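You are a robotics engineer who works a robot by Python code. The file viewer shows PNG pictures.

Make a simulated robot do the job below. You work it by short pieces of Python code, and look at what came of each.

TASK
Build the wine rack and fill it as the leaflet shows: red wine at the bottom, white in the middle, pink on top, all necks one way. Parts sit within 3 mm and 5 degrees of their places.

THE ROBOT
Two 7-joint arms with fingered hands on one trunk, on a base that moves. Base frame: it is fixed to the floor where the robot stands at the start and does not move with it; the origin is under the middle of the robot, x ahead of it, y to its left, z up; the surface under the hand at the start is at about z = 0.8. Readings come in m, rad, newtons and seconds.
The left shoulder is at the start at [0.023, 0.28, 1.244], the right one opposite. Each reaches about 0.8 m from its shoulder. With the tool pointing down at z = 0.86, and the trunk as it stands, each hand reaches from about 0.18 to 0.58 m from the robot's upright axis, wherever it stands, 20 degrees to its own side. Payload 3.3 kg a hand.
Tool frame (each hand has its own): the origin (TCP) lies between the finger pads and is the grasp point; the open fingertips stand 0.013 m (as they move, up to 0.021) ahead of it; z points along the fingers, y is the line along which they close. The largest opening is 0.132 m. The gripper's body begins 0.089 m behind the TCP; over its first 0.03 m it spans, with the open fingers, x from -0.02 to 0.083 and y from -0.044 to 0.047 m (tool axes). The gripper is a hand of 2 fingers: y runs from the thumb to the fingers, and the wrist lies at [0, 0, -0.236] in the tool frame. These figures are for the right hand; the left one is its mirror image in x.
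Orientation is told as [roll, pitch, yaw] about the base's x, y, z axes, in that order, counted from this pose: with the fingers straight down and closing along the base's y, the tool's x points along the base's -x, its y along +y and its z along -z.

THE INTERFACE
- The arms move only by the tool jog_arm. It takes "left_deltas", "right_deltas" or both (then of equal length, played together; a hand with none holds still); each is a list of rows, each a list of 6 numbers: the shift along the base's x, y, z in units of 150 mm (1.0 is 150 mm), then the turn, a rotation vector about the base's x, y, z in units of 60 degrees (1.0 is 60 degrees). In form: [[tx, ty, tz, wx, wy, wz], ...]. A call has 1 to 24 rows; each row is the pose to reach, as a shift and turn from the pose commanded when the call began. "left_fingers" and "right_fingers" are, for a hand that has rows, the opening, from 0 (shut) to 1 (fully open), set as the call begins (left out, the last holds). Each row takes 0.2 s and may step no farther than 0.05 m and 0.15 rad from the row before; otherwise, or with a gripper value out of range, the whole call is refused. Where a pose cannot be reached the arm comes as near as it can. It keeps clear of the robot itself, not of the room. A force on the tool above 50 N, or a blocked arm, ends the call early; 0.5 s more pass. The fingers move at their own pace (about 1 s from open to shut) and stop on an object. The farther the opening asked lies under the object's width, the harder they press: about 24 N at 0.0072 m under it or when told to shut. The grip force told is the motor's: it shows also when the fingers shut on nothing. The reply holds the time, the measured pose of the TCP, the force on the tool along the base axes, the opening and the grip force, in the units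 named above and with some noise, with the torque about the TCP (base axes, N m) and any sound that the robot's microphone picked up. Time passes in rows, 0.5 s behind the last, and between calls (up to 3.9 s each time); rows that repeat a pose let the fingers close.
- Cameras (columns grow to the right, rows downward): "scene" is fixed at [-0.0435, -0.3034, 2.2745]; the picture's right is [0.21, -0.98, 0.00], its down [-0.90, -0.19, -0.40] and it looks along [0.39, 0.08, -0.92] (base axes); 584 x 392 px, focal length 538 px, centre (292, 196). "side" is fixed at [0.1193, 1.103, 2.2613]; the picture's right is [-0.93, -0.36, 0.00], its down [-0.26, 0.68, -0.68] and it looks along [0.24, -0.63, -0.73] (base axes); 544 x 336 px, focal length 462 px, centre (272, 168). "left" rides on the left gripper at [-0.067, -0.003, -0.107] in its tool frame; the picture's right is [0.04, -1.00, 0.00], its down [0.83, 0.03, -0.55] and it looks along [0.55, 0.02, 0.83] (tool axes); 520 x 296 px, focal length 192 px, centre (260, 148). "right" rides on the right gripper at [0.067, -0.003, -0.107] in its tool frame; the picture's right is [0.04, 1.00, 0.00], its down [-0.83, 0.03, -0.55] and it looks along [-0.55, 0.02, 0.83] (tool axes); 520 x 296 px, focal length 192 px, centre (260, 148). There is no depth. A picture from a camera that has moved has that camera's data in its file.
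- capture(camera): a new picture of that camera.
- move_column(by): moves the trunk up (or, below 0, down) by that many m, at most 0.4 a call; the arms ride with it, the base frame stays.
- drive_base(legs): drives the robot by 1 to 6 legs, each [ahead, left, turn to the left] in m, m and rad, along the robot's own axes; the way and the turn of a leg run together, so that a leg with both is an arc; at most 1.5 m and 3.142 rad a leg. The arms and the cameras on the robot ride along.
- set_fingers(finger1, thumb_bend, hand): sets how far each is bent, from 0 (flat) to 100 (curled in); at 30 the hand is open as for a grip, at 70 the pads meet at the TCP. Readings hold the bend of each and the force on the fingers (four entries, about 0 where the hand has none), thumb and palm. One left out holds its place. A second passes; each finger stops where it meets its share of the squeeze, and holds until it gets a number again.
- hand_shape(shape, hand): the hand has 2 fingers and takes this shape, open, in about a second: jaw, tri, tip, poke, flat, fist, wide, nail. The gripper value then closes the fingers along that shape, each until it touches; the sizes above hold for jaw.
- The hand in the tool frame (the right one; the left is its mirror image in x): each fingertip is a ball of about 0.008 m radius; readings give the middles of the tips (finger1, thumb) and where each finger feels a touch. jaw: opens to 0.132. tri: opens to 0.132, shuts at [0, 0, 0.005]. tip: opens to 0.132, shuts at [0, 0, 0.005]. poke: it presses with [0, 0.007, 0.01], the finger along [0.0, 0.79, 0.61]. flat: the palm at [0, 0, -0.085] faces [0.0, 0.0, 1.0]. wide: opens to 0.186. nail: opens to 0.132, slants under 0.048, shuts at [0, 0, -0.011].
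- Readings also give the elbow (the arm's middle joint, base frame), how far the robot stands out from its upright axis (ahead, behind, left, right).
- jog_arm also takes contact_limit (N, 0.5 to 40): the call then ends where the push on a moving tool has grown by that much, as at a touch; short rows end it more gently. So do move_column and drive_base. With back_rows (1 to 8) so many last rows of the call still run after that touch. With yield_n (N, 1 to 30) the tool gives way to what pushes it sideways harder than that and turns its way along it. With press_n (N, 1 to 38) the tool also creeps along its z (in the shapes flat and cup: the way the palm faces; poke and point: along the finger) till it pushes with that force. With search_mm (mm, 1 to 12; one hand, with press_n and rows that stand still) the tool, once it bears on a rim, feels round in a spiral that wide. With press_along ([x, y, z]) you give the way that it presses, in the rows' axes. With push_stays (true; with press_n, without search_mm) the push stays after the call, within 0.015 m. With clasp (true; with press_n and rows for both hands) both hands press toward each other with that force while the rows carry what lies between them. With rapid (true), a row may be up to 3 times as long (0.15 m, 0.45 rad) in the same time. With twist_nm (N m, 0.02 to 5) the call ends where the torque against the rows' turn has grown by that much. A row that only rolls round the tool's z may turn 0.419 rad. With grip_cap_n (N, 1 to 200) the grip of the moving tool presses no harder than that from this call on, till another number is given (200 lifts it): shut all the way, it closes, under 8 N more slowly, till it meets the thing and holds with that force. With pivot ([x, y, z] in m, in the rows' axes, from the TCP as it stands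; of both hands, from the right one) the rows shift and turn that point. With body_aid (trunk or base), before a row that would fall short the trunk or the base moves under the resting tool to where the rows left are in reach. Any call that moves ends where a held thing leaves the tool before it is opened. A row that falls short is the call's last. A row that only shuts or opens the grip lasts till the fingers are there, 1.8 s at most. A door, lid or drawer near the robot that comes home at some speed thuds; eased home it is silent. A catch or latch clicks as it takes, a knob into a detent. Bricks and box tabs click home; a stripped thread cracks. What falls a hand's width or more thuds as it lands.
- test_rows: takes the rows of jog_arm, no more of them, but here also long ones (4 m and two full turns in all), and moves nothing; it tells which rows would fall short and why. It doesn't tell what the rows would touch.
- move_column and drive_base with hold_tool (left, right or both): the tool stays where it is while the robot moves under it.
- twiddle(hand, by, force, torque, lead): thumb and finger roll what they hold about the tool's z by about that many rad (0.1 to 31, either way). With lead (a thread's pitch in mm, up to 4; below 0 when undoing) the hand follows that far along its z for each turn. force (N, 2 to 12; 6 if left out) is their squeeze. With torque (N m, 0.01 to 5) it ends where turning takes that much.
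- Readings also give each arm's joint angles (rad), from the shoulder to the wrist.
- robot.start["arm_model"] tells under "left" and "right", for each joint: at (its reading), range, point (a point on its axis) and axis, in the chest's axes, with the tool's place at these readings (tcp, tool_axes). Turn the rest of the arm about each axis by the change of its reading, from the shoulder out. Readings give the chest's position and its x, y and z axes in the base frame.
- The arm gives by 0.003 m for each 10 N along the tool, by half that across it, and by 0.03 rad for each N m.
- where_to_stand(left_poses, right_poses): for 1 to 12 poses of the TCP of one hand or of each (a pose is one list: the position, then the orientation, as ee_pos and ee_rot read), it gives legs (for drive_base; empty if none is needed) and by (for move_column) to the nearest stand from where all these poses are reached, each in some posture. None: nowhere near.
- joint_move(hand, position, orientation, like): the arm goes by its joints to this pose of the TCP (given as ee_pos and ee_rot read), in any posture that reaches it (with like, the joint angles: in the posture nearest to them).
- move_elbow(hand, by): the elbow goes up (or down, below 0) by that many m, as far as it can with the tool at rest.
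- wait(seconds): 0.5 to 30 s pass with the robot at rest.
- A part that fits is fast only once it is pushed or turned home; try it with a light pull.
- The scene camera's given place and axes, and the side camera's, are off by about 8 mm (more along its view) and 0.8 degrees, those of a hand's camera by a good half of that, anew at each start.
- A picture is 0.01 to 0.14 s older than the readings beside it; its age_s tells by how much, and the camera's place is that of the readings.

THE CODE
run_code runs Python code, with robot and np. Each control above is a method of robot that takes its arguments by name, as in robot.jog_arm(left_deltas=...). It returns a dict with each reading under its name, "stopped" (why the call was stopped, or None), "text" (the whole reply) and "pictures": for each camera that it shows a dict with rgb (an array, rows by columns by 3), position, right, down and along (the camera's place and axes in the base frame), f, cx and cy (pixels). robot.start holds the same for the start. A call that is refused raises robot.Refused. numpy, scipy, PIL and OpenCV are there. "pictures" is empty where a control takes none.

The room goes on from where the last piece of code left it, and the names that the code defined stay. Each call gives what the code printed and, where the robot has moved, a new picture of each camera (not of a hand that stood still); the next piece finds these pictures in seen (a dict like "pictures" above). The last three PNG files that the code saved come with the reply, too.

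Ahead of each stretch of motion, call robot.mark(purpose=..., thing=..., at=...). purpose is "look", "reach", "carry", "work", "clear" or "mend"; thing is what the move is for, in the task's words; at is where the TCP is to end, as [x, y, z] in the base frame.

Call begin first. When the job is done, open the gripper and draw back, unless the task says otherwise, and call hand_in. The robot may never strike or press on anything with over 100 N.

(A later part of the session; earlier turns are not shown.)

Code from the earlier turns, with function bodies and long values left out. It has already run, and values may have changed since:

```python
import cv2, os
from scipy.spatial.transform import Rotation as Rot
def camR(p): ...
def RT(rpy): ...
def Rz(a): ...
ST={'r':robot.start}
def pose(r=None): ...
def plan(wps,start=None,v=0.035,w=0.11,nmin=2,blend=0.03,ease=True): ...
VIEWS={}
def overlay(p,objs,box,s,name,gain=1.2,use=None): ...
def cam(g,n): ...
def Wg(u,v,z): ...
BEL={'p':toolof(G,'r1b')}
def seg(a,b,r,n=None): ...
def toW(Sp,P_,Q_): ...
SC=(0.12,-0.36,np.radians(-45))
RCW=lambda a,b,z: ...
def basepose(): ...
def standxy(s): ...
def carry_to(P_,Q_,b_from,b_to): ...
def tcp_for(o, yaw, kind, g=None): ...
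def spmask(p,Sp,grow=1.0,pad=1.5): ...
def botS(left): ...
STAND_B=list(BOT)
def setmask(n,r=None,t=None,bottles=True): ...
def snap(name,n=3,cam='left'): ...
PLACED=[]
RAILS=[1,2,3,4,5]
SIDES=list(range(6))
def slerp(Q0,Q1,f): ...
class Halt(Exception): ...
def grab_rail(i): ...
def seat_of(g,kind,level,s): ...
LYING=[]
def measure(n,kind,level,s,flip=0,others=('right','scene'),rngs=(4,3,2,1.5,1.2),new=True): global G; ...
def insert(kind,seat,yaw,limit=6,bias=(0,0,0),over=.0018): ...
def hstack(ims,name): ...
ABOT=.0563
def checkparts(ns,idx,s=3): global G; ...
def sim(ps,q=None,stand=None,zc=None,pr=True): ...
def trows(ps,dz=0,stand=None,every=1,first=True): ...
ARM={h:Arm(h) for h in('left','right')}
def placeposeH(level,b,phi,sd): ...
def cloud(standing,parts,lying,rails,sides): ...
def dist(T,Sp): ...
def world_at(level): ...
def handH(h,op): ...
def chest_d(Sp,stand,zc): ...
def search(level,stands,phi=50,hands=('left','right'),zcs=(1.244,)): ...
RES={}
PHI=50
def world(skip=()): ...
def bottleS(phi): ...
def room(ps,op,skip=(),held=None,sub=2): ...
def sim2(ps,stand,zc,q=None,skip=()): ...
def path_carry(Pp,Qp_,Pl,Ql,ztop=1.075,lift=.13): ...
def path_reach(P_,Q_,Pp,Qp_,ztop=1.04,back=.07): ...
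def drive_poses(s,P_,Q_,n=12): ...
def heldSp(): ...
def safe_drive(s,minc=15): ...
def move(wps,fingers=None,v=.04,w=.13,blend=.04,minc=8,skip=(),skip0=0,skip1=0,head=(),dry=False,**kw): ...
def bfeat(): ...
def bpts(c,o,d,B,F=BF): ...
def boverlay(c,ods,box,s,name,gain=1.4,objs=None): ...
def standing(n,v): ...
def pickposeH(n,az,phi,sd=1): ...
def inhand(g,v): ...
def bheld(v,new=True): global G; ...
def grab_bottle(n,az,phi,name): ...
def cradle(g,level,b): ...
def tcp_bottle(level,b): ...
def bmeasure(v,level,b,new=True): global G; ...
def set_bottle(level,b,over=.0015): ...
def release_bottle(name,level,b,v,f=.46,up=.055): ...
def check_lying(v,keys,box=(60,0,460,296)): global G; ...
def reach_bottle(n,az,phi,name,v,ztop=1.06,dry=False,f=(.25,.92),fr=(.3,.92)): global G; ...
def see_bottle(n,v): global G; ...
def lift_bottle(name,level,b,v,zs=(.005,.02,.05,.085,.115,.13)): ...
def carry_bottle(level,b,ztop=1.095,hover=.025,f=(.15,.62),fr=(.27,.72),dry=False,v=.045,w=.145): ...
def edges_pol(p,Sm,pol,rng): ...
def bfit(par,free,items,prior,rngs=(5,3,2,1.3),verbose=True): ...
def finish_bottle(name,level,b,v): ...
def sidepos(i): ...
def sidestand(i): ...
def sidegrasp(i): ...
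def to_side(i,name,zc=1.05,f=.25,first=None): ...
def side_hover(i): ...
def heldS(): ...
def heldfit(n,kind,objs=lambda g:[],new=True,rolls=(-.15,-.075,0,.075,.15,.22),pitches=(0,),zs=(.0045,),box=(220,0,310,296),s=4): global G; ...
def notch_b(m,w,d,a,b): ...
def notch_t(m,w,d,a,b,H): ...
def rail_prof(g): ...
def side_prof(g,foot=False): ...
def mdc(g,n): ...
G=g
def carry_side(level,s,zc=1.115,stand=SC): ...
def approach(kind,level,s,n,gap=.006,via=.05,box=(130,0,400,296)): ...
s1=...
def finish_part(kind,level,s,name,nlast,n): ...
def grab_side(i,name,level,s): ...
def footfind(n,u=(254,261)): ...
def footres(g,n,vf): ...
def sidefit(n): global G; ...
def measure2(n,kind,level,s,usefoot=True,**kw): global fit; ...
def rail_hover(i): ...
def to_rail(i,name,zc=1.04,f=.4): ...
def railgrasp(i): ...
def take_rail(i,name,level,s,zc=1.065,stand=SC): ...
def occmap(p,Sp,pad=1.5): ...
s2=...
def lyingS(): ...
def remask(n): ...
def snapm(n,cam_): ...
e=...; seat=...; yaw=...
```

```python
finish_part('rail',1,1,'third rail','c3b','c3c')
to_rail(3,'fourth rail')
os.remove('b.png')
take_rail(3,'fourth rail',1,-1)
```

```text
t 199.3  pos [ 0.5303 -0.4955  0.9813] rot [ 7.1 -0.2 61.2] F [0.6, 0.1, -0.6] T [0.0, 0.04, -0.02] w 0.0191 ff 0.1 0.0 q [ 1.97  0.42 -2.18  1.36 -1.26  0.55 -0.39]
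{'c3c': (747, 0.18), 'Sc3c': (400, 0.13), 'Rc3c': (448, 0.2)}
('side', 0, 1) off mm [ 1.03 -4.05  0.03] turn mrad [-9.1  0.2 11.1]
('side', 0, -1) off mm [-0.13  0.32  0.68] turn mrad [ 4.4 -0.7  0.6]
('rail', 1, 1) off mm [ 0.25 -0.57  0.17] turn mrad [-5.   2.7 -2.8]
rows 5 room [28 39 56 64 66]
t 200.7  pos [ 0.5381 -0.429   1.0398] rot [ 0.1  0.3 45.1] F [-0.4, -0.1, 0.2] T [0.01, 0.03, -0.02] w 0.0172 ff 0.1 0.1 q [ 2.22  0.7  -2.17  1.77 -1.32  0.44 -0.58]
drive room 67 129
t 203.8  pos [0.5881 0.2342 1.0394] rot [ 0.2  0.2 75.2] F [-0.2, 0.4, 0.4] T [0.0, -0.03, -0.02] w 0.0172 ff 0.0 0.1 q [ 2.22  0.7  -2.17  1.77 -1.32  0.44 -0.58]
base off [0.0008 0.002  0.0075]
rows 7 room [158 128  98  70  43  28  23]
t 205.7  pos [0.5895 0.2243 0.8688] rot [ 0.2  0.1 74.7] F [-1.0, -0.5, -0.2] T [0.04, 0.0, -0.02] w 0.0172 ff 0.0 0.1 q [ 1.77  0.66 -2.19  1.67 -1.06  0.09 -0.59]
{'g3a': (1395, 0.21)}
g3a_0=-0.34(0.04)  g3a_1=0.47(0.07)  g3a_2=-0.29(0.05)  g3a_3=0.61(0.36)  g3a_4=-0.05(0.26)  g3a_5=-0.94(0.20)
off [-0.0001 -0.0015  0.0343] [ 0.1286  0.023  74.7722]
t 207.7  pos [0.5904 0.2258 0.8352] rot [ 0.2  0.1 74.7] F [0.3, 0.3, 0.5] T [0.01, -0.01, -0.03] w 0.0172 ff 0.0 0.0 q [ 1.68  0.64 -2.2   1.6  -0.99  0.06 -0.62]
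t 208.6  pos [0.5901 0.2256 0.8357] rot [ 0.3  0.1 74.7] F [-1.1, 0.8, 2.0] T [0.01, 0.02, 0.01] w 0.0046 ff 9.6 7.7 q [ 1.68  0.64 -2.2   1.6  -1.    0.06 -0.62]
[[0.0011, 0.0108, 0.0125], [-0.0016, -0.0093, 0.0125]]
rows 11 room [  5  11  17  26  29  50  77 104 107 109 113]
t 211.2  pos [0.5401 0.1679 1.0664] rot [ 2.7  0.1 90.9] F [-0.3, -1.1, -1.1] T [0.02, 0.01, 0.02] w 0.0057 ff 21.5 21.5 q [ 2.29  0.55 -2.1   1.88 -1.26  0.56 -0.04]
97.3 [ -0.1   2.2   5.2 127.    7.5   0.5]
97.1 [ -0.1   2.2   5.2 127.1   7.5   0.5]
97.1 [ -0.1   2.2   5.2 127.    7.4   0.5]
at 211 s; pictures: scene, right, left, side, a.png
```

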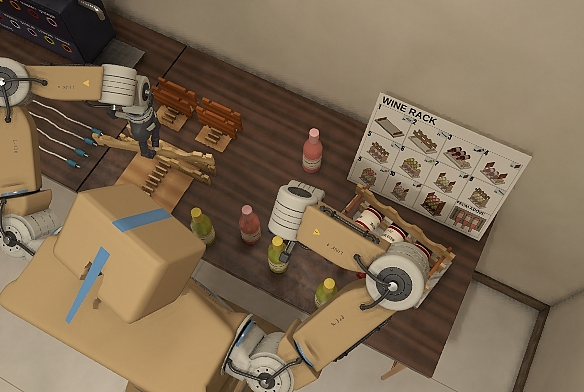

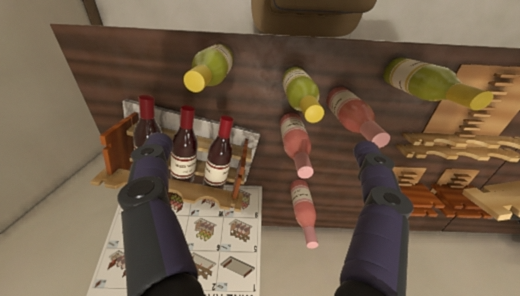

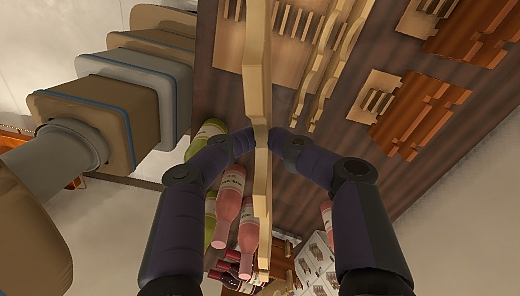

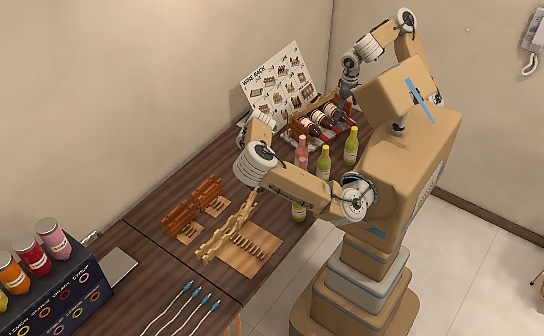

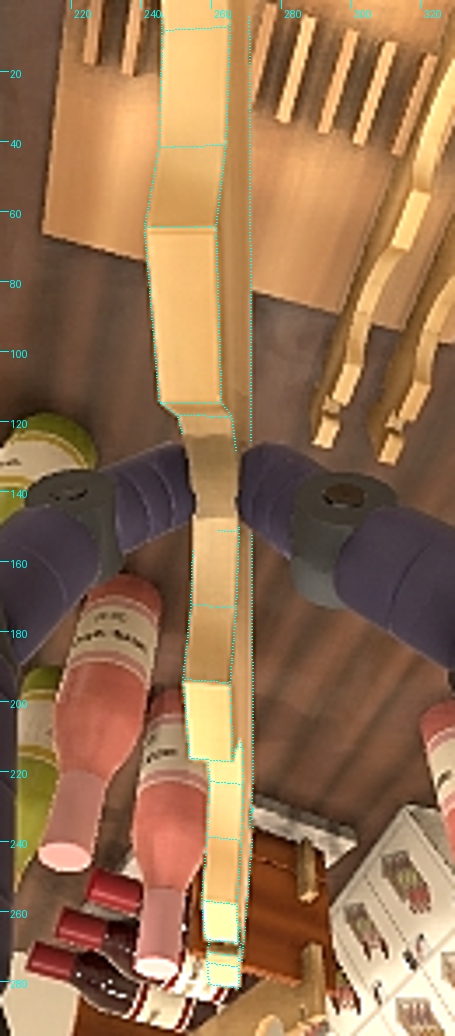

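```python
for j in range(6): G[f'p2_{j}']=0.
snapm('Rk1','right');snapm('Sk1','scene');snapm('Dk1','side')
Sr=toW(handH('right',.132),np.array(ST['r']['right_ee_pos']),RT(ST['r']['right_ee_rot']));o_=np.array(ST['r']['chest position']);Rb=np.array(ST['r']['chest axes']).T
def rightS():
    r=ST['r'];o_=np.array(r['chest position']);Rb=np.array(r['chest axes']).T;pw=ARM['right'].fk(r['right_joint angles'])[2]@Rb.T+o_
    return np.concatenate([toW(handH('right',.132),np.array(r['right_ee_pos']),RT(r['right_ee_rot'])),seg(pw[1],pw[3],.075,8),seg(pw[3],pw[4],.065,8),seg(pw[4],pw[5],.06,3)])
for n in('Sk1','Dk1'): VIEWS[n]['mask']|=spmask(cam(G,n),rightS())
checkparts(['Rk1','Sk1','Dk1'],[2,3,4],s=1.5)
a=overlay(*checkparts.md(G,'Rk1')[:2],(200,115,275,215),8,'a.png',1.4).copy();b=overlay(*checkparts.md(G,'Sk1')[:2],(315,175,385,250),11,'a.png',1.4).copy();hstack([a,b],'a.png')
```

```text
{'Rk1': (537, 0.18), 'Sk1': (161, 0.13), 'Dk1': (128, 0.12)}
('side', 0, 1) off mm [ 0.42 -0.47  0.23] turn mrad [-6.2 -0.   5.8]
('side', 0, -1) off mm [-0.34  0.15  0.15] turn mrad [ 2.4 -1.  -0.9]
('rail', 1, 1) off mm [ 0.32 -0.42 -0.07] turn mrad [-3.5  1.  -3.2]
at 211 s; pictures: a.png
```

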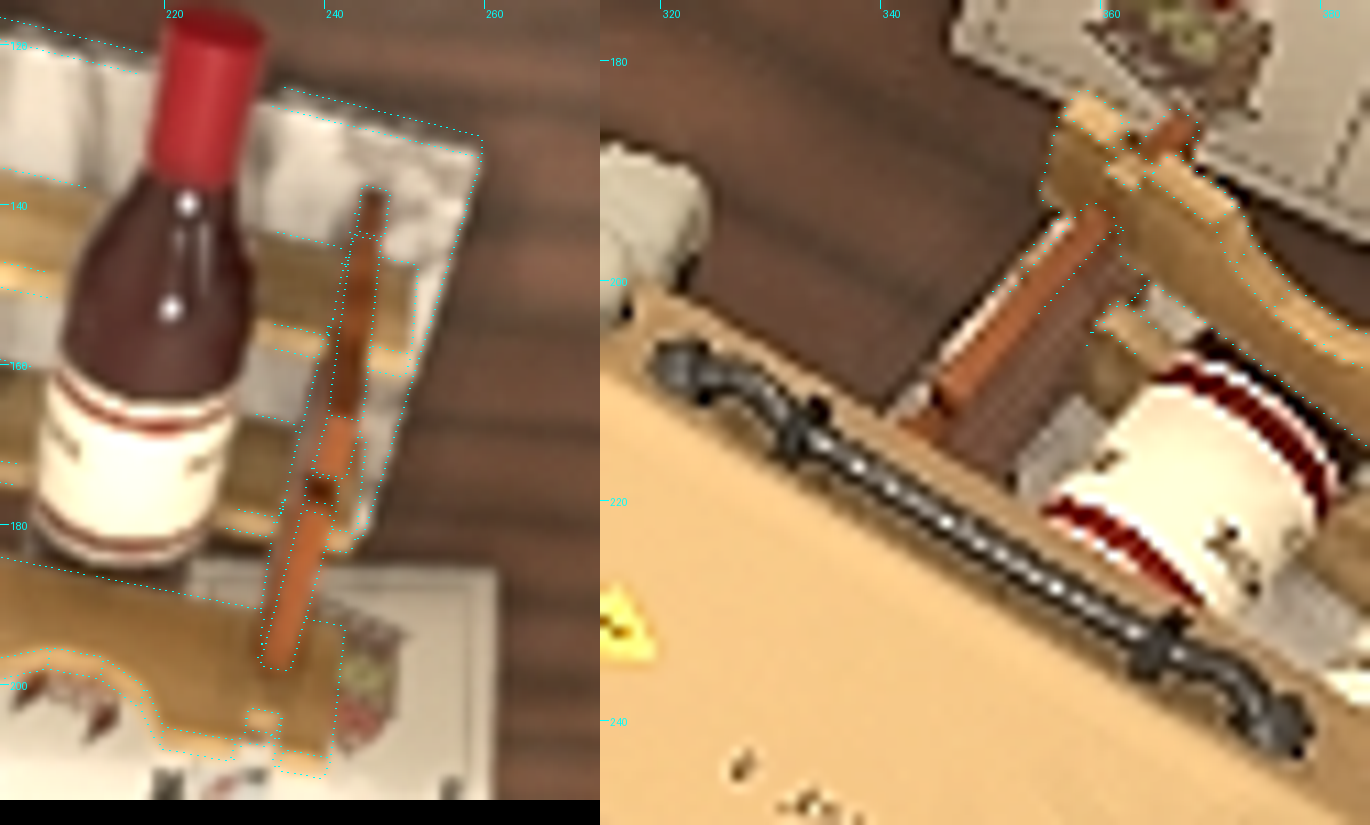

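```python
def pkeys(idx,pr,s=1):
    ks=[]
    for i in idx:
        s_=s if i==len(PLACED)-1 else min(s,1)*.7
        for j in range(6):
            k=f'p{i}_{j}';G.setdefault(k,0.);lim=[.001,.001,.001,.02,.005,.012][j]
            if abs(G[k])>lim: G[k]=0.
            pr[k]=(G[k]*.7,[.0004,.0004,.0003,.006,.002,.003][j]*s_);ks.append(k)
    return ks
def put(kind,level,s,n):
    mz=measure2 if kind=='side' else measure
    seat,yaw=seat_of(G,kind,level,s);P1,Q1=tcp_for(seat+[0,0,.030],yaw,kind)
    r=move([(P1+[0,0,min(.05,(BEL['p'][0][2]-P1[2])/2)],Q1),(P1,Q1)],v=.03,blend=.03,skip1=2)
    seat,yaw,e=mz(n+'a',kind,level,s);a=overlay(*measure.md(G,n+'a')[:2],(170,0,360,296),3.5,'a.png',1.4).copy()
    if abs(e[:,:2]).max()>4: raise Halt('far off')
    r=insert(kind,seat,yaw)
    seat,yaw,e=mz(n+'b',kind,level,s);b=overlay(*measure.md(G,n+'b')[:2],(170,0,360,296),3.5,'a.png',1.4).copy();hstack([a,b],'a.png');return e
r=safe_drive(SC)
e=put('rail',1,-1,'c4')
```

```text
drive room 46 128
t 214.2  pos [ 0.465  -0.4552  1.0657] rot [ 2.9  0.  60.9] F [0.0, 0.7, -0.8] T [-0.02, 0.0, 0.01] w 0.0057 ff 21.6 21.4 q [ 2.29  0.55 -2.1   1.88 -1.26  0.56 -0.04]
base off [0.005  0.0022 0.0024]
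rows 5 room [87 61 35 15  7]
t 215.9  pos [ 0.4652 -0.4578  0.9716] rot [ 7.2 -0.5 61.4] F [-0.6, 0.0, -0.5] T [0.01, 0.01, 0.01] w 0.0057 ff 21.5 21.4 q [ 2.03  0.52 -2.16  1.8  -1.16  0.42 -0.06]
{'c4a': (1015, 0.18), 'Rc4a': (555, 0.21), 'Sc4a': (487, 0.13)}
hx=-0.35(0.08)  hy=2.02(0.03)  hz_=4.57(0.13)  hrx=133.95(1.61)  hry=4.92(1.04)  hrz=-0.75(0.31)  c4a_0=0.42(0.26)  c4a_1=-0.15(0.27)  c4a_2=0.12(0.16)  c4a_3=-0.69(1.18)  c4a_4=-2.00(1.06)  c4a_5=2.19(0.73)
ends off (a,b,z mm): [ 0.3   0.69 31.24] [ 0.79  0.68 30.94] roll,pitch,yaw mrad [-6.8 -1.1  1.8]
  sd [0.32 0.18 0.39 0.14 0.18 0.18]
t 218.6  pos [ 0.4636 -0.46    0.9395] rot [ 7.8 -0.1 61.5] F [-0.8, -0.3, 3.5] T [0.0, 0.01, -0.04] w 0.0058 ff 23.2 22.4 q [ 1.95  0.51 -2.17  1.77 -1.11  0.36 -0.07]
z left -0.1 mm
{'c4b': (1128, 0.21), 'Rc4b': (536, 0.21), 'Sc4b': (494, 0.11)}
hx=-0.31(0.09)  hy=2.41(0.03)  hz_=4.20(0.13)  hrx=136.12(1.60)  hry=2.17(1.11)  hrz=-1.23(0.32)  c4b_0=0.75(0.24)  c4b_1=0.35(0.23)  c4b_2=1.24(0.14)  c4b_3=0.23(1.07)  c4b_4=-3.19(1.10)  c4b_5=0.25(0.71)
ends off (a,b,z mm): [-0.08 -0.66 -0.65] [ 0.27 -0.66  0.1 ] roll,pitch,yaw mrad [0.3 2.8 1.3]
  sd [0.33 0.17 0.37 0.13 0.17 0.17]
at 219 s; pictures: scene, right, left, side, a.png
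```

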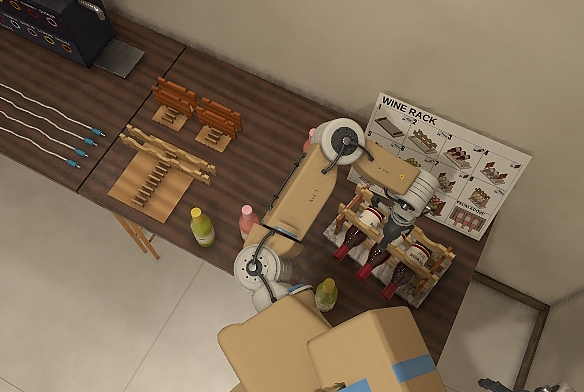

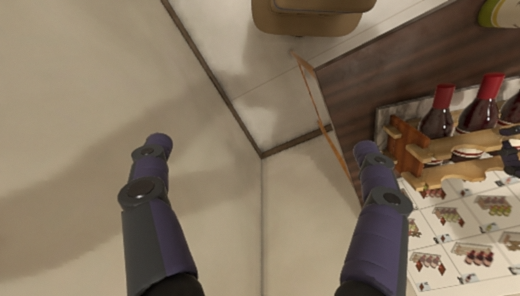

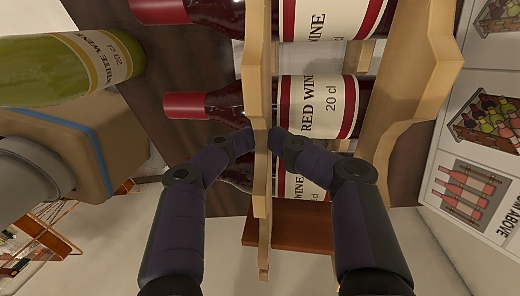

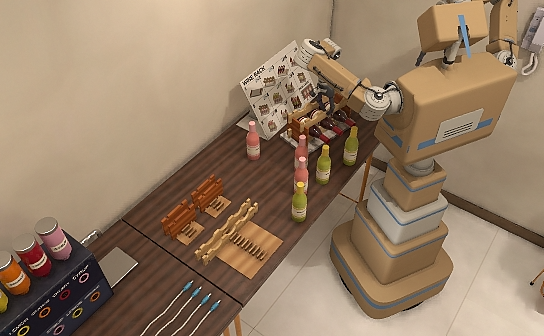

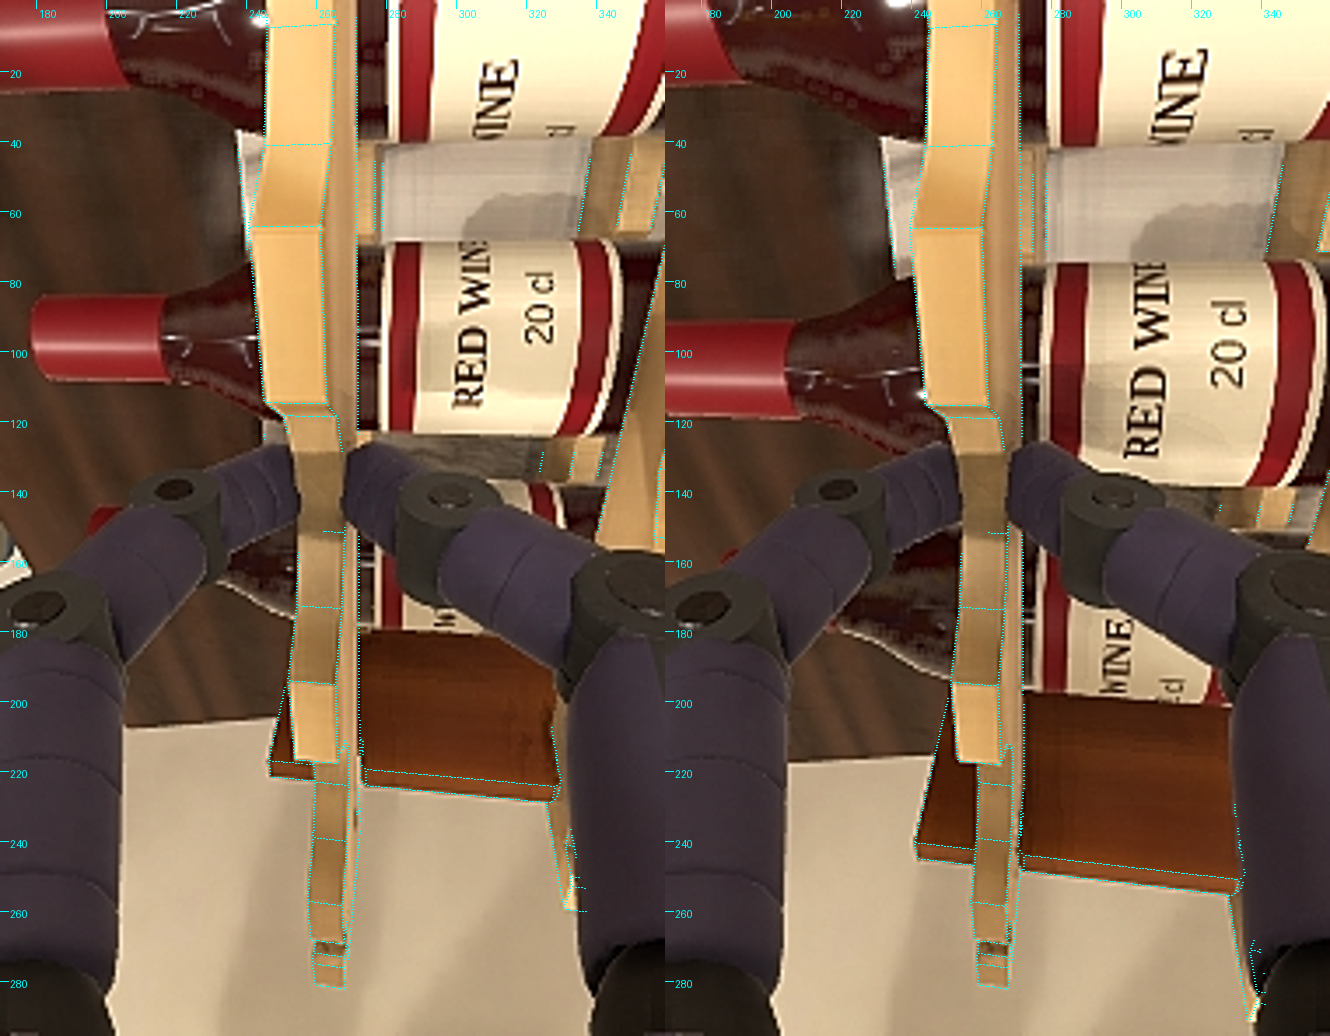

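```python
import inspect
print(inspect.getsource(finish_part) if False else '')
finish_part('rail',1,-1,'fourth rail','c4b','c4c')
print(pose(), RAILS, SIDES, STAND_B)
```

```text
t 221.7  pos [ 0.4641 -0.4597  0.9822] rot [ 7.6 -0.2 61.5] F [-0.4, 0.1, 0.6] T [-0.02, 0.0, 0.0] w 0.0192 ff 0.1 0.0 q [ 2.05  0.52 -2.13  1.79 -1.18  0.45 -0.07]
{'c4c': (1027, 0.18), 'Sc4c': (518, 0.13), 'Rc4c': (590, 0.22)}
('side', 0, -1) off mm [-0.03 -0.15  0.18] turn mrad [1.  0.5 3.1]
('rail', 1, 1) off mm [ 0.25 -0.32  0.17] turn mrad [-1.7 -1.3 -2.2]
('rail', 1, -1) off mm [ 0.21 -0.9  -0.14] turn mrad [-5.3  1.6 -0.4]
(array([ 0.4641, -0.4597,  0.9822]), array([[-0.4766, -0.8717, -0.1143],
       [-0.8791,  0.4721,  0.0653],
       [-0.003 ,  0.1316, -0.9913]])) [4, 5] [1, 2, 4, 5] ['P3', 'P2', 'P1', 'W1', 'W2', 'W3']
at 222 s; pictures: scene, left, side, b.png
```

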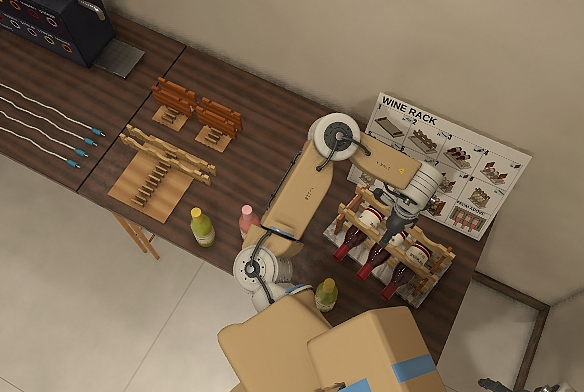

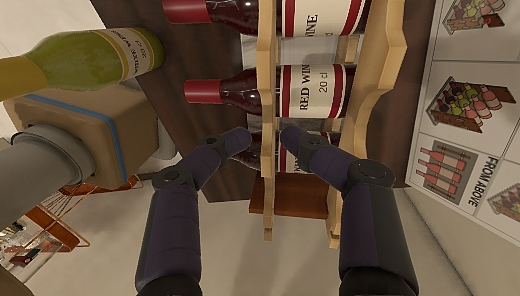

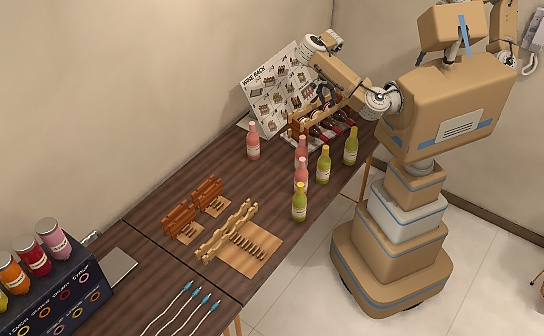

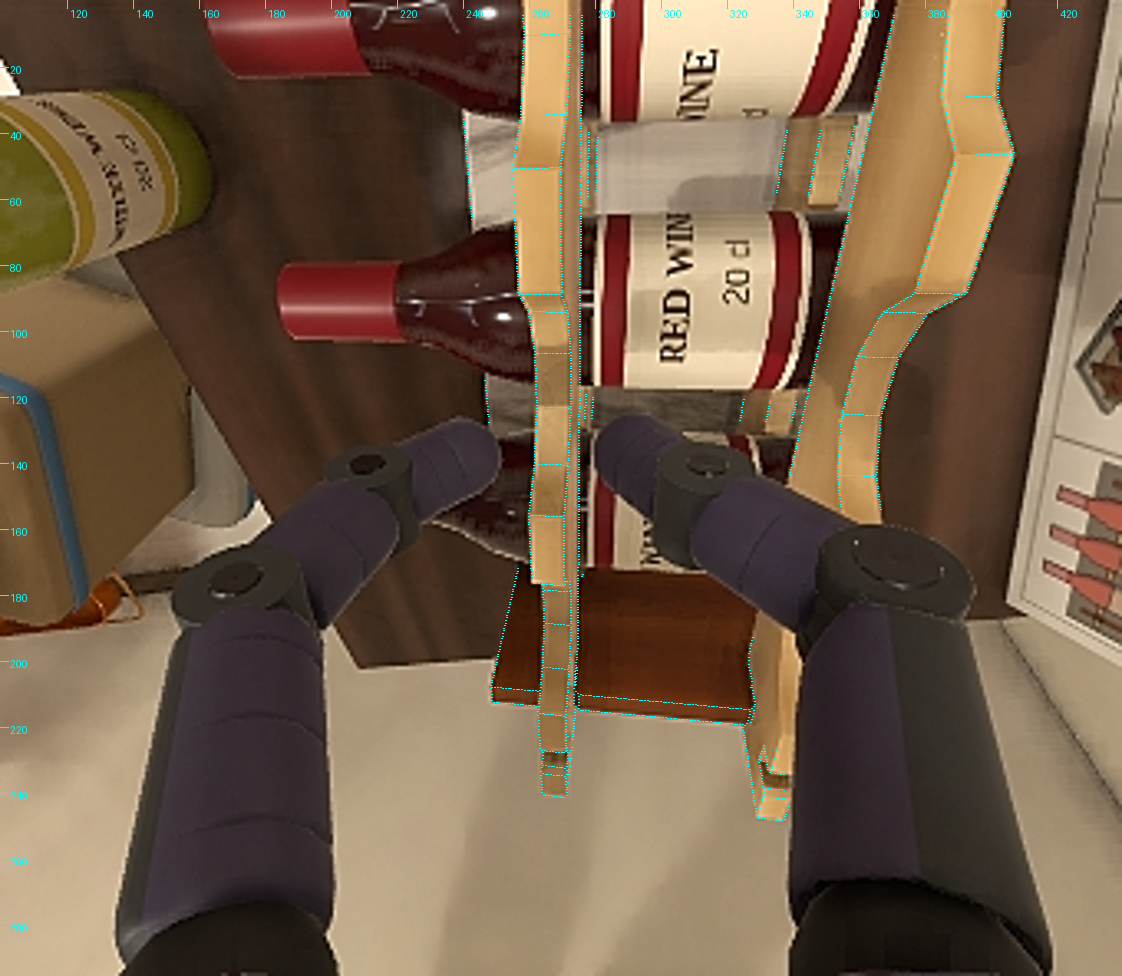

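```python
import inspect
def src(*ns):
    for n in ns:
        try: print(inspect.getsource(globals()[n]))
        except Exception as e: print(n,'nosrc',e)
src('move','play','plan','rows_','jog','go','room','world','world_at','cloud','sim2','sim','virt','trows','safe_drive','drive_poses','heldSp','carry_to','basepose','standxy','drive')
```

```text
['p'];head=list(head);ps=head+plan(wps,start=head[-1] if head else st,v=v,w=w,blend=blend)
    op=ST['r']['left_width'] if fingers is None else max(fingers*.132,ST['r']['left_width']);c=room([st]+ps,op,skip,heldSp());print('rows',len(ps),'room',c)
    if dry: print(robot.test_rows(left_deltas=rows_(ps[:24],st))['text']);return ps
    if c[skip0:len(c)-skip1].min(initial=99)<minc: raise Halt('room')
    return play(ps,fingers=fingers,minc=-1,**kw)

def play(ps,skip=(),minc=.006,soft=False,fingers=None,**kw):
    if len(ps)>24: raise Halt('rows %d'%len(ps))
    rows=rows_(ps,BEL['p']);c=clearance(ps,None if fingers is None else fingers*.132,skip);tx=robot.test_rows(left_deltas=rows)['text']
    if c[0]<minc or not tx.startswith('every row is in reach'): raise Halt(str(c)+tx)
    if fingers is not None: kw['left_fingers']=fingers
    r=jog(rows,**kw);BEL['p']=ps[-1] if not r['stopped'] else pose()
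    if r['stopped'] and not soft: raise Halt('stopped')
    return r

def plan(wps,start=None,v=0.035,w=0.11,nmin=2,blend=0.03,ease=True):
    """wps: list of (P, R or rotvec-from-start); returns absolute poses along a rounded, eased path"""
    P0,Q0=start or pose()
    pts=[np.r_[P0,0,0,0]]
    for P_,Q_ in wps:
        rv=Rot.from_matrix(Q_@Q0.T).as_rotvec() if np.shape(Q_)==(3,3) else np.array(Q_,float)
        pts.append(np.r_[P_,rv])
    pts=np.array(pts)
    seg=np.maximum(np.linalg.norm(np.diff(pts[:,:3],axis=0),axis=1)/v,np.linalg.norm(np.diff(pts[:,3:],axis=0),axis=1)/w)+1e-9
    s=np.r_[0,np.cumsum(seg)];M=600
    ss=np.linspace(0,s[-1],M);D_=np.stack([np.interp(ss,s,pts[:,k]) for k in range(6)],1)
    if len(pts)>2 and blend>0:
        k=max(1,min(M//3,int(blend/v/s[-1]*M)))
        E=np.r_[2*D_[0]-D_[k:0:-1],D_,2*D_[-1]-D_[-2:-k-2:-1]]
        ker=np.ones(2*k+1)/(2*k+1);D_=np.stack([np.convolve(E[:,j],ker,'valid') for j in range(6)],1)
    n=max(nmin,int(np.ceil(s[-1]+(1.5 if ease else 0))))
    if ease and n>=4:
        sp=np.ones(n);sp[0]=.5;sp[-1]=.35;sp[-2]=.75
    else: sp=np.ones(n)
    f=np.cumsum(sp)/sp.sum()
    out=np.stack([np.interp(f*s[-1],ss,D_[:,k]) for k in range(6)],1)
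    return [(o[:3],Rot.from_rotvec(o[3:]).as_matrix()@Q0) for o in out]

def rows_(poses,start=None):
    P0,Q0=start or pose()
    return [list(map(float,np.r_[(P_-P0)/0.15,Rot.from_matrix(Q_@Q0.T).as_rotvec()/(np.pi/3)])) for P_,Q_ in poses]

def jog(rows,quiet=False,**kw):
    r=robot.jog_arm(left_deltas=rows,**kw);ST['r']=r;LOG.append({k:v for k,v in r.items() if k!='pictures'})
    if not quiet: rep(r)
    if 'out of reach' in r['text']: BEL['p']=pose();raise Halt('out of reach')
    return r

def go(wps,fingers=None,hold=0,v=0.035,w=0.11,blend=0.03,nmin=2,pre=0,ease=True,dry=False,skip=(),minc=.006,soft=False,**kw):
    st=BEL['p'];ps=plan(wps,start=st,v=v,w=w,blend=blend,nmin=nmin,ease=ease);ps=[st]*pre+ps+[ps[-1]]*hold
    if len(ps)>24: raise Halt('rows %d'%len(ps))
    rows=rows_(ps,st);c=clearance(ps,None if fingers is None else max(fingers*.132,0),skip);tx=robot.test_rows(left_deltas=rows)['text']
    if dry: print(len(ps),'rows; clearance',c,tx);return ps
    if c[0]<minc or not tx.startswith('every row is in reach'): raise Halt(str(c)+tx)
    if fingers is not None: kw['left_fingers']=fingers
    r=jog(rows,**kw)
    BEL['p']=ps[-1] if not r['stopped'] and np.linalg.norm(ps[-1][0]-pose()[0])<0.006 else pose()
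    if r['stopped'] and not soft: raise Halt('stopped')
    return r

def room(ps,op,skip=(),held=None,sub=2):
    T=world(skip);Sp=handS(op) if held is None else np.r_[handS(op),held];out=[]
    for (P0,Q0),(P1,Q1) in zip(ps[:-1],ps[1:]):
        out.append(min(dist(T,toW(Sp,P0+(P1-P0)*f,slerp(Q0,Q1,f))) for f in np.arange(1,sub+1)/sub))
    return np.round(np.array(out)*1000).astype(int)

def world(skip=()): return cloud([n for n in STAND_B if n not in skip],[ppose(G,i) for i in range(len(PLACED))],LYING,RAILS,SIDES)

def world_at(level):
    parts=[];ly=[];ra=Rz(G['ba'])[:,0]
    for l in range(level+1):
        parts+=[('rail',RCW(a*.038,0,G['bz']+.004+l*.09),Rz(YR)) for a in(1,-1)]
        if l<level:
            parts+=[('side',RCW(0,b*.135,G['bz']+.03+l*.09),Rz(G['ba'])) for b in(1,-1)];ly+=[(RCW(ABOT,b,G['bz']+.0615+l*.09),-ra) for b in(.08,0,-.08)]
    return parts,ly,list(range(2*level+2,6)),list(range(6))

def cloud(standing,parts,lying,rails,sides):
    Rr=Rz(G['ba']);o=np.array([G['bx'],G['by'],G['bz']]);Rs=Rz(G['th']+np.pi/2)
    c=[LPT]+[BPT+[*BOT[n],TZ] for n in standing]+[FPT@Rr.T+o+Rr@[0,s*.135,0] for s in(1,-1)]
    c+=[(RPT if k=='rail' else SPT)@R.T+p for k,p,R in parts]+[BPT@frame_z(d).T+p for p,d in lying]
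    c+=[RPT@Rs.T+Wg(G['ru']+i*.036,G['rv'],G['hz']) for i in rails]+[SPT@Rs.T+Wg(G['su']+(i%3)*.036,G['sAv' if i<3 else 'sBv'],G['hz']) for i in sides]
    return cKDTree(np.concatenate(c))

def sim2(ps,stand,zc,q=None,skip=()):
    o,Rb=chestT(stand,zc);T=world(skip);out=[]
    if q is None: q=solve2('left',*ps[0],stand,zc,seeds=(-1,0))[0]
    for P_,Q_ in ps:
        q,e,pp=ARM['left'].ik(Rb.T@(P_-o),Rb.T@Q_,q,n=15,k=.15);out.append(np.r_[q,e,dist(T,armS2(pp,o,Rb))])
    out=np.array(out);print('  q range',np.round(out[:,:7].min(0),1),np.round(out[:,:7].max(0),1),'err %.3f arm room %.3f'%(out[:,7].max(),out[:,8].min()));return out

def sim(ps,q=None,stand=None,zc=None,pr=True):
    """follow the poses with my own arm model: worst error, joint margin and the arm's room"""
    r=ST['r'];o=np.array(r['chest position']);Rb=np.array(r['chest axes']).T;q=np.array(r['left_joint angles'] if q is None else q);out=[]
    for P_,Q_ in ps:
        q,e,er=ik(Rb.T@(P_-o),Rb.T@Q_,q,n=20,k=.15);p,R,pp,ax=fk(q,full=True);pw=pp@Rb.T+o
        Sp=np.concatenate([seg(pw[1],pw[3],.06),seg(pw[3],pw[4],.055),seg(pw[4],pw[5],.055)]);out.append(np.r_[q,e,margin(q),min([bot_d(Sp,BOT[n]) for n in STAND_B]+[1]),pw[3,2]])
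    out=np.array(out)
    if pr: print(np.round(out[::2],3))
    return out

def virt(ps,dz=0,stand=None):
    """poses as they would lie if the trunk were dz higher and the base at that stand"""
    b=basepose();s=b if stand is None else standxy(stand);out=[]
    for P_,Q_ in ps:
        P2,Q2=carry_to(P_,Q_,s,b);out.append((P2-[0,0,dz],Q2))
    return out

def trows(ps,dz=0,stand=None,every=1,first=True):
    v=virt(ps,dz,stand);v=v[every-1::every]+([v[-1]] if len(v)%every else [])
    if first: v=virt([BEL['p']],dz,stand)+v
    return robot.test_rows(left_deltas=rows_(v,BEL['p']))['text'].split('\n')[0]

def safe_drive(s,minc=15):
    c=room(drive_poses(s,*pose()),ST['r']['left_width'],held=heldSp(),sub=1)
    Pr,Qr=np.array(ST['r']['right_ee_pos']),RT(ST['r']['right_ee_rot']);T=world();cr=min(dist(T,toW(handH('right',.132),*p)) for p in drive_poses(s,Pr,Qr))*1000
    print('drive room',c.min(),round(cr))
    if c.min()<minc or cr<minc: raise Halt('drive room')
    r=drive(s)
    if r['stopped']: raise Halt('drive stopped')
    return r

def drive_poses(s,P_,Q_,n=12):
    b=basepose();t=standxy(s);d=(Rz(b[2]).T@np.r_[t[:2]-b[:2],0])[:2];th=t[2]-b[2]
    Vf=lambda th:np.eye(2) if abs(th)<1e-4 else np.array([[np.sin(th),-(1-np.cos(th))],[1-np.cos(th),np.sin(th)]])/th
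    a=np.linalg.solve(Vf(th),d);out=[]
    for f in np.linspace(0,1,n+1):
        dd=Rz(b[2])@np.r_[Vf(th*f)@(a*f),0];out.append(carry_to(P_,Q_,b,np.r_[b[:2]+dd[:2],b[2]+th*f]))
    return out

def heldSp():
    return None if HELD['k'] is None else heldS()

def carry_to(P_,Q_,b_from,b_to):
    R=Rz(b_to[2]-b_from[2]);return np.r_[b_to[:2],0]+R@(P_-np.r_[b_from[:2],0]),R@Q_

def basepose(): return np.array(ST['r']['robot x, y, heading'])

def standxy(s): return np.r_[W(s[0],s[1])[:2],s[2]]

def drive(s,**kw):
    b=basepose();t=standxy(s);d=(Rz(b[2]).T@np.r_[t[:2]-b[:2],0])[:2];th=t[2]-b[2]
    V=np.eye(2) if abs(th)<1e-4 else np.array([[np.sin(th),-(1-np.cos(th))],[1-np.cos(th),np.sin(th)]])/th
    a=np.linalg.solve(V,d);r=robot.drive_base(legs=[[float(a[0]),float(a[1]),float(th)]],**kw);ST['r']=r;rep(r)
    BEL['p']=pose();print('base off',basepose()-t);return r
at 222 s; pictures: none, as the robot has not moved
```

```python
def cpath(P_,Q_,Pl,Ql,ztop=1.095,hover=.025,f=(.15,.62),fr=(.27,.72),v=.045,w=.145):
    d=Pl-P_;d[2]=0
    wp=[(np.r_[(P_+d*f[0])[:2],ztop],slerp(Q_,Ql,fr[0])),(np.r_[(P_+d*f[1])[:2],ztop],slerp(Q_,Ql,fr[1])),(Pl+[0,0,hover+.05],slerp(Q_,Ql,.98)),(Pl+[0,0,hover],Ql)]
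    return plan(wp,start=(P_,Q_),v=v,w=w,blend=.04)
def rpath(P_,Q_,Pp,Qp_,ztop=1.06,f=(.25,.92),fr=(.3,.92)):
    pre=Pp-Qp_[:,2]*.07;d=pre-P_;d[2]=0
    wp=[(np.r_[(P_+d*f[0])[:2],ztop],slerp(Q_,Qp_,fr[0])),(np.r_[(P_+d*f[1])[:2],ztop],slerp(Q_,Qp_,fr[1])),(pre+[0,0,.05],Qp_),(pre,Qp_)]
    return plan(wp,start=(P_,Q_),v=.044,w=.145,blend=.04)
def vcycle(level,stand,zc,seq,zcar=1.095,zrea=1.06,tr=True,ck={},rk={}):
    global STAND_B,LYING
    sb,ly=list(STAND_B),list(LYING);dz=zc-ST['r']['chest position'][2];q=None;last=None
    try:
        for n,az,b in seq:
            Pp,Qp_=pickposeH(n,az,PHI);Pl,Ql=placeposeH(level,b,PHI,1);pre=Pp-Qp_[:,2]*.07
            if last is None: ps=[(pre+[0,0,.135],Qp_),(pre+[0,0,.07],Qp_),(pre,Qp_)]
            else: ps=[last]+rpath(*last,Pp,Qp_,ztop=zrea,**rk.get(n,{}))
            print(n,'reach',len(ps)-1,room(ps,.075));ps+=[(Pp,Qp_)];print('  in',room(ps[-2:],.075,skip=(n,),sub=4));o=sim2(ps,stand,zc,q,skip=(n,));q=o[-1,:7]
            if tr: print('  ',trows(ps[:24],dz,stand,first=False)[:200])
            STAND_B.remove(n);ps=[(Pp,Qp_),(Pp+[0,0,.13],Qp_)];print('  lift',room(ps,.057,held=bottleS(PHI),sub=6));ps+=cpath(*ps[-1],Pl,Ql,ztop=zcar,**ck.get(n,{}))
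            print('  carry',len(ps)-2,room(ps[1:],.057,held=bottleS(PHI)));ps+=[(Pl,Ql)];o=sim2(ps,stand,zc,q);q=o[-1,:7]
            if tr: print('  ',trows(ps[1:25],dz,stand,first=False)[:200])
            LYING.append((RCW(ABOT,b,G['bz']+.0625+level*.09),-Rz(G['ba'])[:,0]));d=np.array([0,0,1.])*.6-Ql[:,2]*.4;last=(Pl+d/np.linalg.norm(d)*.055,Ql)
    finally: STAND_B[:]=sb;LYING[:]=ly
for r_ in RES[1][:8]: print(r_)
SD1=(-.02,-.47,np.radians(-8))
vcycle(1,SD1,1.244,[('W3',-50,-.08),('W2',0,0),('W1',30,.08)])
print(basepose(),standxy(SD1))
```

```text
(np.float64(0.28), 'left', [-0.02, -0.47, -8.0], 1.244, [0.46, 0.32], [('W1', 30, 0.28), ('W2', 0, 0.38), ('W3', -80, 0.52)])
(np.float64(0.28), 'left', [-0.02, -0.47, -8.0], 1.244, [0.46, 0.32], [('W2', 0, 0.38), ('W1', 30, 0.28), ('W3', -80, 0.52)])
(np.float64(0.28), 'left', [-0.02, -0.47, -8.0], 1.244, [0.46, 0.32], [('W2', 0, 0.38), ('W3', -80, 0.52), ('W1', 30, 0.28)])
(np.float64(0.28), 'left', [-0.02, -0.47, -8.0], 1.244, [0.46, 0.32], [('W1', 30, 0.28), ('W3', -50, 0.45), ('W2', 0, 0.38)])
(np.float64(0.28), 'left', [-0.02, -0.47, -8.0], 1.244, [0.46, 0.32], [('W3', -50, 0.45), ('W1', 30, 0.28), ('W2', 0, 0.38)])
(np.float64(0.28), 'left', [-0.02, -0.47, -8.0], 1.244, [0.46, 0.32], [('W3', -50, 0.45), ('W2', 0, 0.38), ('W1', 30, 0.28)])
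(np.float64(0.27), 'left', [0.02, -0.47, -8.0], 1.244, [0.5, 0.41], [('W1', 40, 0.27), ('W2', 0, 0.34), ('W3', -90, 0.48)])
(np.float64(0.27), 'left', [0.02, -0.47, -8.0], 1.244, [0.5, 0.41], [('W2', 0, 0.34), ('W1', 40, 0.27), ('W3', -90, 0.48)])
W3 reach 2 [48 35]
  in [62]
  q range [ 0.9  1.  -1.5  2.  -0.8 -0.5 -0.3] [ 1.5  1.3 -1.4  2.5 -0.3 -0.3  0.3] err 0.000 arm room 0.132
   every row is in reach
  lift [9]
  carry 23 [ 86  90  95 103 113 123 126 116 107 100  93  89  87  87  88  84  78  74  68  60  46  24  12]
  q range [ 0.8 -0.1 -1.9  1.1 -1.1 -0.5 -2.3] [ 1.9  1.1 -1.3  2.3 -0.3 -0.1  0.2] err 0.000 arm room 0.132
   every row is in reach
W2 reach 23 [ 31  27  26  28  35  44  52  62  77  96 117 127 106  88  72  61  56  56  51  42  43  38  35]
  in [44]
  q range [ 1.6 -0.1 -2.6  1.2 -1.5 -1.2 -3. ] [ 2.5  0.2 -1.8  2.5 -0.5 -0.  -2.2] err 0.266 arm room 0.167
   left hand would fall short: row 9, 12, 13, 14, 15, 16, 17, 18, 19, 20, 21, 22, 23, 24 (row 9: the arm would meet the robot's body; short by 0.016 m and 5.184 rad; another posture of the arm reaches th
  lift [9]
  carry 22 [54 56 54 54 58 65 73 81 90 96 92 89 85 85 83 78 74 69 61 43 23 13]
  q range [ 1.6 -0.  -2.6  1.2 -1.5 -1.2 -3. ] [ 2.5  0.2 -2.   2.4 -0.5  0.1 -2.4] err 0.266 arm room 0.138
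   left hand would fall short: row 15, 17, 18, 19, 20 (row 15: joint 3 at its end (1 is at the shoulder); short by 0.01 m and 3.979 rad; another posture of the arm reaches the last pose; with body_aid th
W1 reach 21 [30 25 27 35 50 63 82 89 81 77 77 79 83 75 68 66 58 47 46 38 35]
  in [32]
  q range [ 1.5  0.2 -2.6  1.3 -1.5 -1.2 -3. ] [ 2.4  0.5 -1.9  2.3 -0.7  0.2 -2.4] err 0.264 arm room 0.136
   left hand would fall short: row 9, 10 (row 9: joint 3, 7 at its end (1 is at the shoulder); short by 0.004 m and 0.017 rad; another posture of the arm reaches the last pose; with body_aid the robot lo
  lift [9]
  carry 20 [63 57 38 24 19 17 21 26 40 34 36 40 51 62 68 67 60 44 23 12]
  q range [ 1.5  0.3 -2.6  1.1 -1.5 -1.2 -3. ] [ 2.5  0.5 -2.   2.1 -0.6  0.4 -2.5] err 0.298 arm room 0.136
   left hand would fall short: row 12 (row 12: joint 3 at its end (1 is at the shoulder); short by 0.017 m and 4.346 rad; another posture of the arm reaches the last pose; with body_aid the robot looks f
[ 0.0246 -0.3766 -0.783 ] [-0.1449 -0.4476 -0.1396]
at 222 s; pictures: scene, side
```

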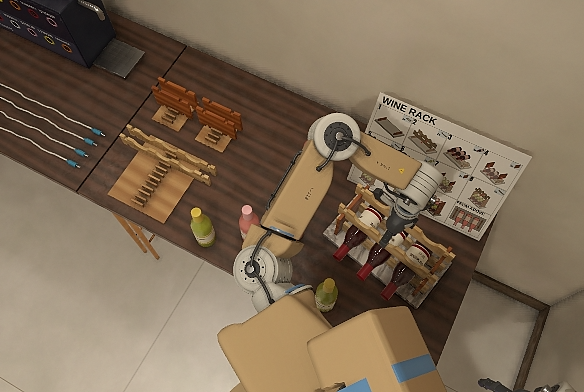

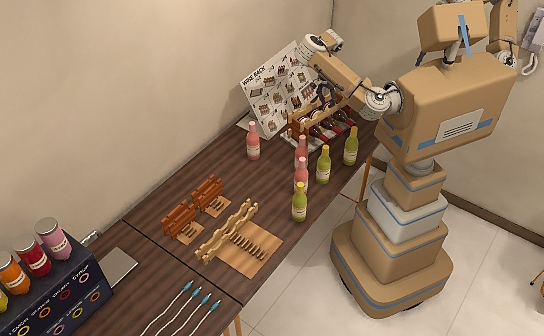

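```python
s_=inspect.getsource(search).replace('def search(level,stands,phi=50,hands=(\'left\',\'right\'),zcs=(1.244,)):','def search2(level,stands,phi=50,hands=(\'left\',),zcs=(1.244,),azmax=-35):').replace('range(-130,121,10)','range(-130,azmax+1,5)')
exec(s_)
import time;t0=time.time()
stands=[(u,v,np.radians(h)) for u in(-.02,.04,.10) for v in(-.42,-.34,-.26,-.18) for h in(-8,-22,-35)]
R2=search2(1,stands);print(time.time()-t0)
seen_=set()
for r_ in R2:
    k=tuple(r_[2])
    if k in seen_: continue
    seen_.add(k);print(r_)
    if len(seen_)>10: break
```

```text
9.993323564529419
(np.float64(0.19), 'left', [0.04, -0.42, -8.0], 1.244, [0.61, 0.27], [('W1', -60, 0.22), ('W2', -35, 0.19), ('W3', -85, 0.49)])
(np.float64(0.18), 'left', [-0.02, -0.34, -22.0], 1.244, [0.57, 0.25], [('W1', -85, 0.21), ('W2', -35, 0.18), ('W3', -90, 0.47)])
(np.float64(0.16), 'left', [-0.02, -0.42, -8.0], 1.244, [0.52, 0.16], [('W1', -50, 0.29), ('W2', -35, 0.29), ('W3', -60, 0.57)])
(np.float64(0.14), 'left', [0.04, -0.34, -22.0], 1.244, [0.42, 0.27], [('W1', -95, 0.16), ('W2', -35, 0.14), ('W3', -100, 0.41)])
(np.float64(0.05), 'left', [0.1, -0.42, -8.0], 1.244, [0.53, 0.28], [('W1', -70, 0.2), ('W2', -65, 0.05), ('W3', -100, 0.42)])
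(-1, 'left', [-0.02, -0.42, -22.0], 1.244, [0.59, 0.44], [('W1', -70, 0.1), ('W2', 0, -1.0), ('W3', -105, 0.39)])
(-1, 'left', [0.1, -0.34, -35.0], 1.244, [0.21, 0.21], [('W1', 0, -1.0), ('W2', -40, 0.01), ('W3', -125, 0.16)])
(-1, 'left', [0.1, -0.42, -22.0], 1.244, [0.35, 0.27], [('W1', 0, -1.0), ('W2', 0, -1.0), ('W3', -120, 0.25)])
(-1, 'left', [0.04, -0.42, -35.0], 1.244, [0.33, 0.24], [('W1', 0, -1.0), ('W2', 0, -1.0), ('W3', -130, 0.1)])
at 222 s; pictures: none, as the robot has not moved
```

```python
stands=[(u,v,np.radians(h)) for u in(-.03,0,.02) for v in(-.45,-.42,-.39) for h in(-4,-9,-14)]
R2=search2(1,stands)
seen_=set()
for r_ in R2:
    k=tuple(r_[2])
    if k in seen_: continue
    seen_.add(k);print(r_)
    if len(seen_)>6: break
SD1=(0.0,-.42,np.radians(-9))
vcycle(1,SD1,1.244,[('W3',-75,-.08),('W1',-55,0),('W2',-38,.08)])
```

```text
(np.float64(0.26), 'left', [-0.03, -0.45, -9.0], 1.244, [0.48, 0.27], [('W1', -45, 0.26), ('W2', -35, 0.28), ('W3', -75, 0.52)])
(np.float64(0.25), 'left', [0.02, -0.45, -4.0], 1.244, [0.51, 0.25], [('W1', -45, 0.28), ('W2', -35, 0.29), ('W3', -75, 0.53)])
(np.float64(0.24), 'left', [0.0, -0.42, -9.0], 1.244, [0.55, 0.24], [('W1', -55, 0.25), ('W2', -35, 0.26), ('W3', -75, 0.51)])
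(np.float64(0.21), 'left', [0.0, -0.45, -4.0], 1.244, [0.49, 0.21], [('W1', -40, 0.28), ('W2', -35, 0.29), ('W3', -70, 0.56)])
(np.float64(0.21), 'left', [0.02, -0.42, -9.0], 1.244, [0.58, 0.27], [('W1', -60, 0.26), ('W2', -35, 0.21), ('W3', -85, 0.49)])
(np.float64(0.2), 'left', [-0.03, -0.39, -14.0], 1.244, [0.57, 0.2], [('W1', -65, 0.2), ('W2', -35, 0.26), ('W3', -75, 0.52)])
(np.float64(0.2), 'left', [0.0, -0.45, -9.0], 1.244, [0.51, 0.34], [('W1', -50, 0.25), ('W2', -35, 0.2), ('W3', -85, 0.49)])
W3 reach 2 [48 35]
  in [41]
  q range [ 0.9  0.9 -1.4  1.9 -0.8 -0.1 -0.5] [ 1.4  1.2 -1.3  2.2 -0.5  0.1 -0.1] err 0.000 arm room 0.067
   every row is in reach
  lift [9]
  carry 21 [ 85  86  92 105 116 126 115 105  96  90  85  84  84  82  77  73  68  60  45  24  12]
  q range [ 0.9 -0.2 -1.9  1.1 -1.1 -0.4 -2.3] [ 2.   1.  -1.2  2.1 -0.5  0.1 -0.2] err 0.000 arm room 0.067
   every row is in reach
W1 reach 23 [ 32  31  38  52  71  93 110  85  62  42  28  27  32  49  72  73  77  63  45  29  35  38  35]
  in [65]
  q range [ 1.  -0.1 -1.8  0.9 -1.2 -0.4 -2.2] [ 1.8  1.5 -1.4  1.9 -0.6  0.9 -0.9] err 0.000 arm room 0.174
   every row is in reach
  lift [9]
  carry 22 [74 66 55 46 40 35 27 25 28 37 44 41 43 49 64 79 73 69 61 45 24 13]
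  q range [ 1.   0.1 -1.9  0.9 -1.2 -0.3 -2.3] [ 1.9  1.4 -1.4  1.7 -0.6  0.8 -0.9] err 0.000 arm room 0.138
   every row is in reach
W2 reach 24 [31 37 42 49 57 66 76 83 87 94 91 85 81 76 72 69 68 67 66 55 38 39 38 35]
  in [26]
  q range [ 0.8  0.1 -1.8  1.4 -1.1 -0.3 -2.2] [ 1.8  1.5 -1.4  2.3 -0.2 -0.2  0. ] err 0.000 arm room 0.147
   every row is in reach
  lift [9]
  carry 24 [54 51 44 38 35 35 36 33 33 34 38 44 53 63 75 88 84 79 75 68 60 45 23 12]
  q range [ 0.8  0.2 -2.   1.3 -1.1 -0.4 -2.5] [ 1.8  1.3 -1.2  2.2 -0.2 -0.1  0.1] err 0.000 arm room 0.138
   every row is in reach
at 222 s; pictures: scene, side
```

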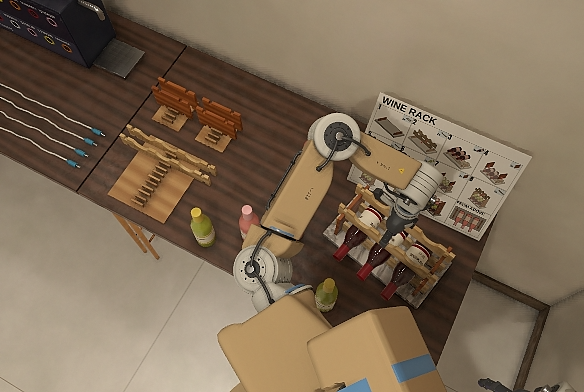

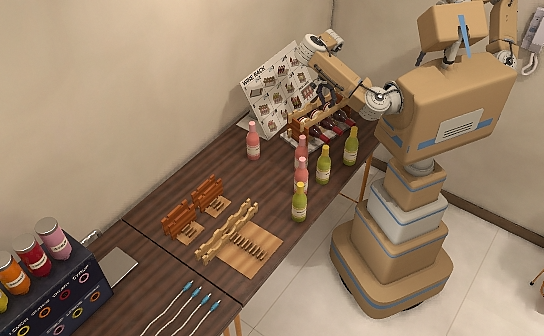

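```python
n,az='W3',-75
Pp,Qp_=pickposeH(n,az,PHI);pre=Pp-Qp_[:,2]*.07
Ph,Qh=carry_to(pre+[0,0,.135],Qp_,standxy(SD1),basepose());P_,Q_=BEL['p'];print(Ph,np.degrees(Rot.from_matrix(Qh@Q_.T).as_rotvec()))
wp=[(P_+(Ph-P_)*[.2,.2,1],slerp(Q_,Qh,.2)),(Ph,Qh)]
ps=move(wp,fingers=.57,v=.044,w=.145,dry=True);o=sim(ps,pr=True)
print(room(drive_poses(SD1,Ph,Qh),.075,sub=1))
```

```text
[ 0.4302 -0.5127  1.0589] [-48.3912  14.266   10.4314]
rows 9 room [32 50 74 84 86 88 89 90 91]
every row is in reach
left fingertips at the last pose, as now bent (base frame): [[0.413, -0.51, 1.056], [0.446, -0.522, 1.057]]
[[ 2.061  0.564 -2.08   1.788 -1.216  0.466 -0.087  0.     0.251  0.227  1.352]
 [ 2.146  0.738 -1.959  1.894 -1.193  0.496 -0.039  0.     0.273  0.228  1.36 ]
 [ 1.985  0.965 -1.756  2.038 -1.098  0.356 -0.007  0.     0.368  0.219  1.314]
 [ 1.729  1.153 -1.564  2.158 -0.914  0.221 -0.04   0.     0.355  0.204  1.266]
 [ 1.52   1.233 -1.434  2.206 -0.777  0.155 -0.096  0.     0.307  0.19   1.241]]
[90 87 90 90 81 69 59 54 53 55 63 75]
at 222 s; pictures: scene, side
```

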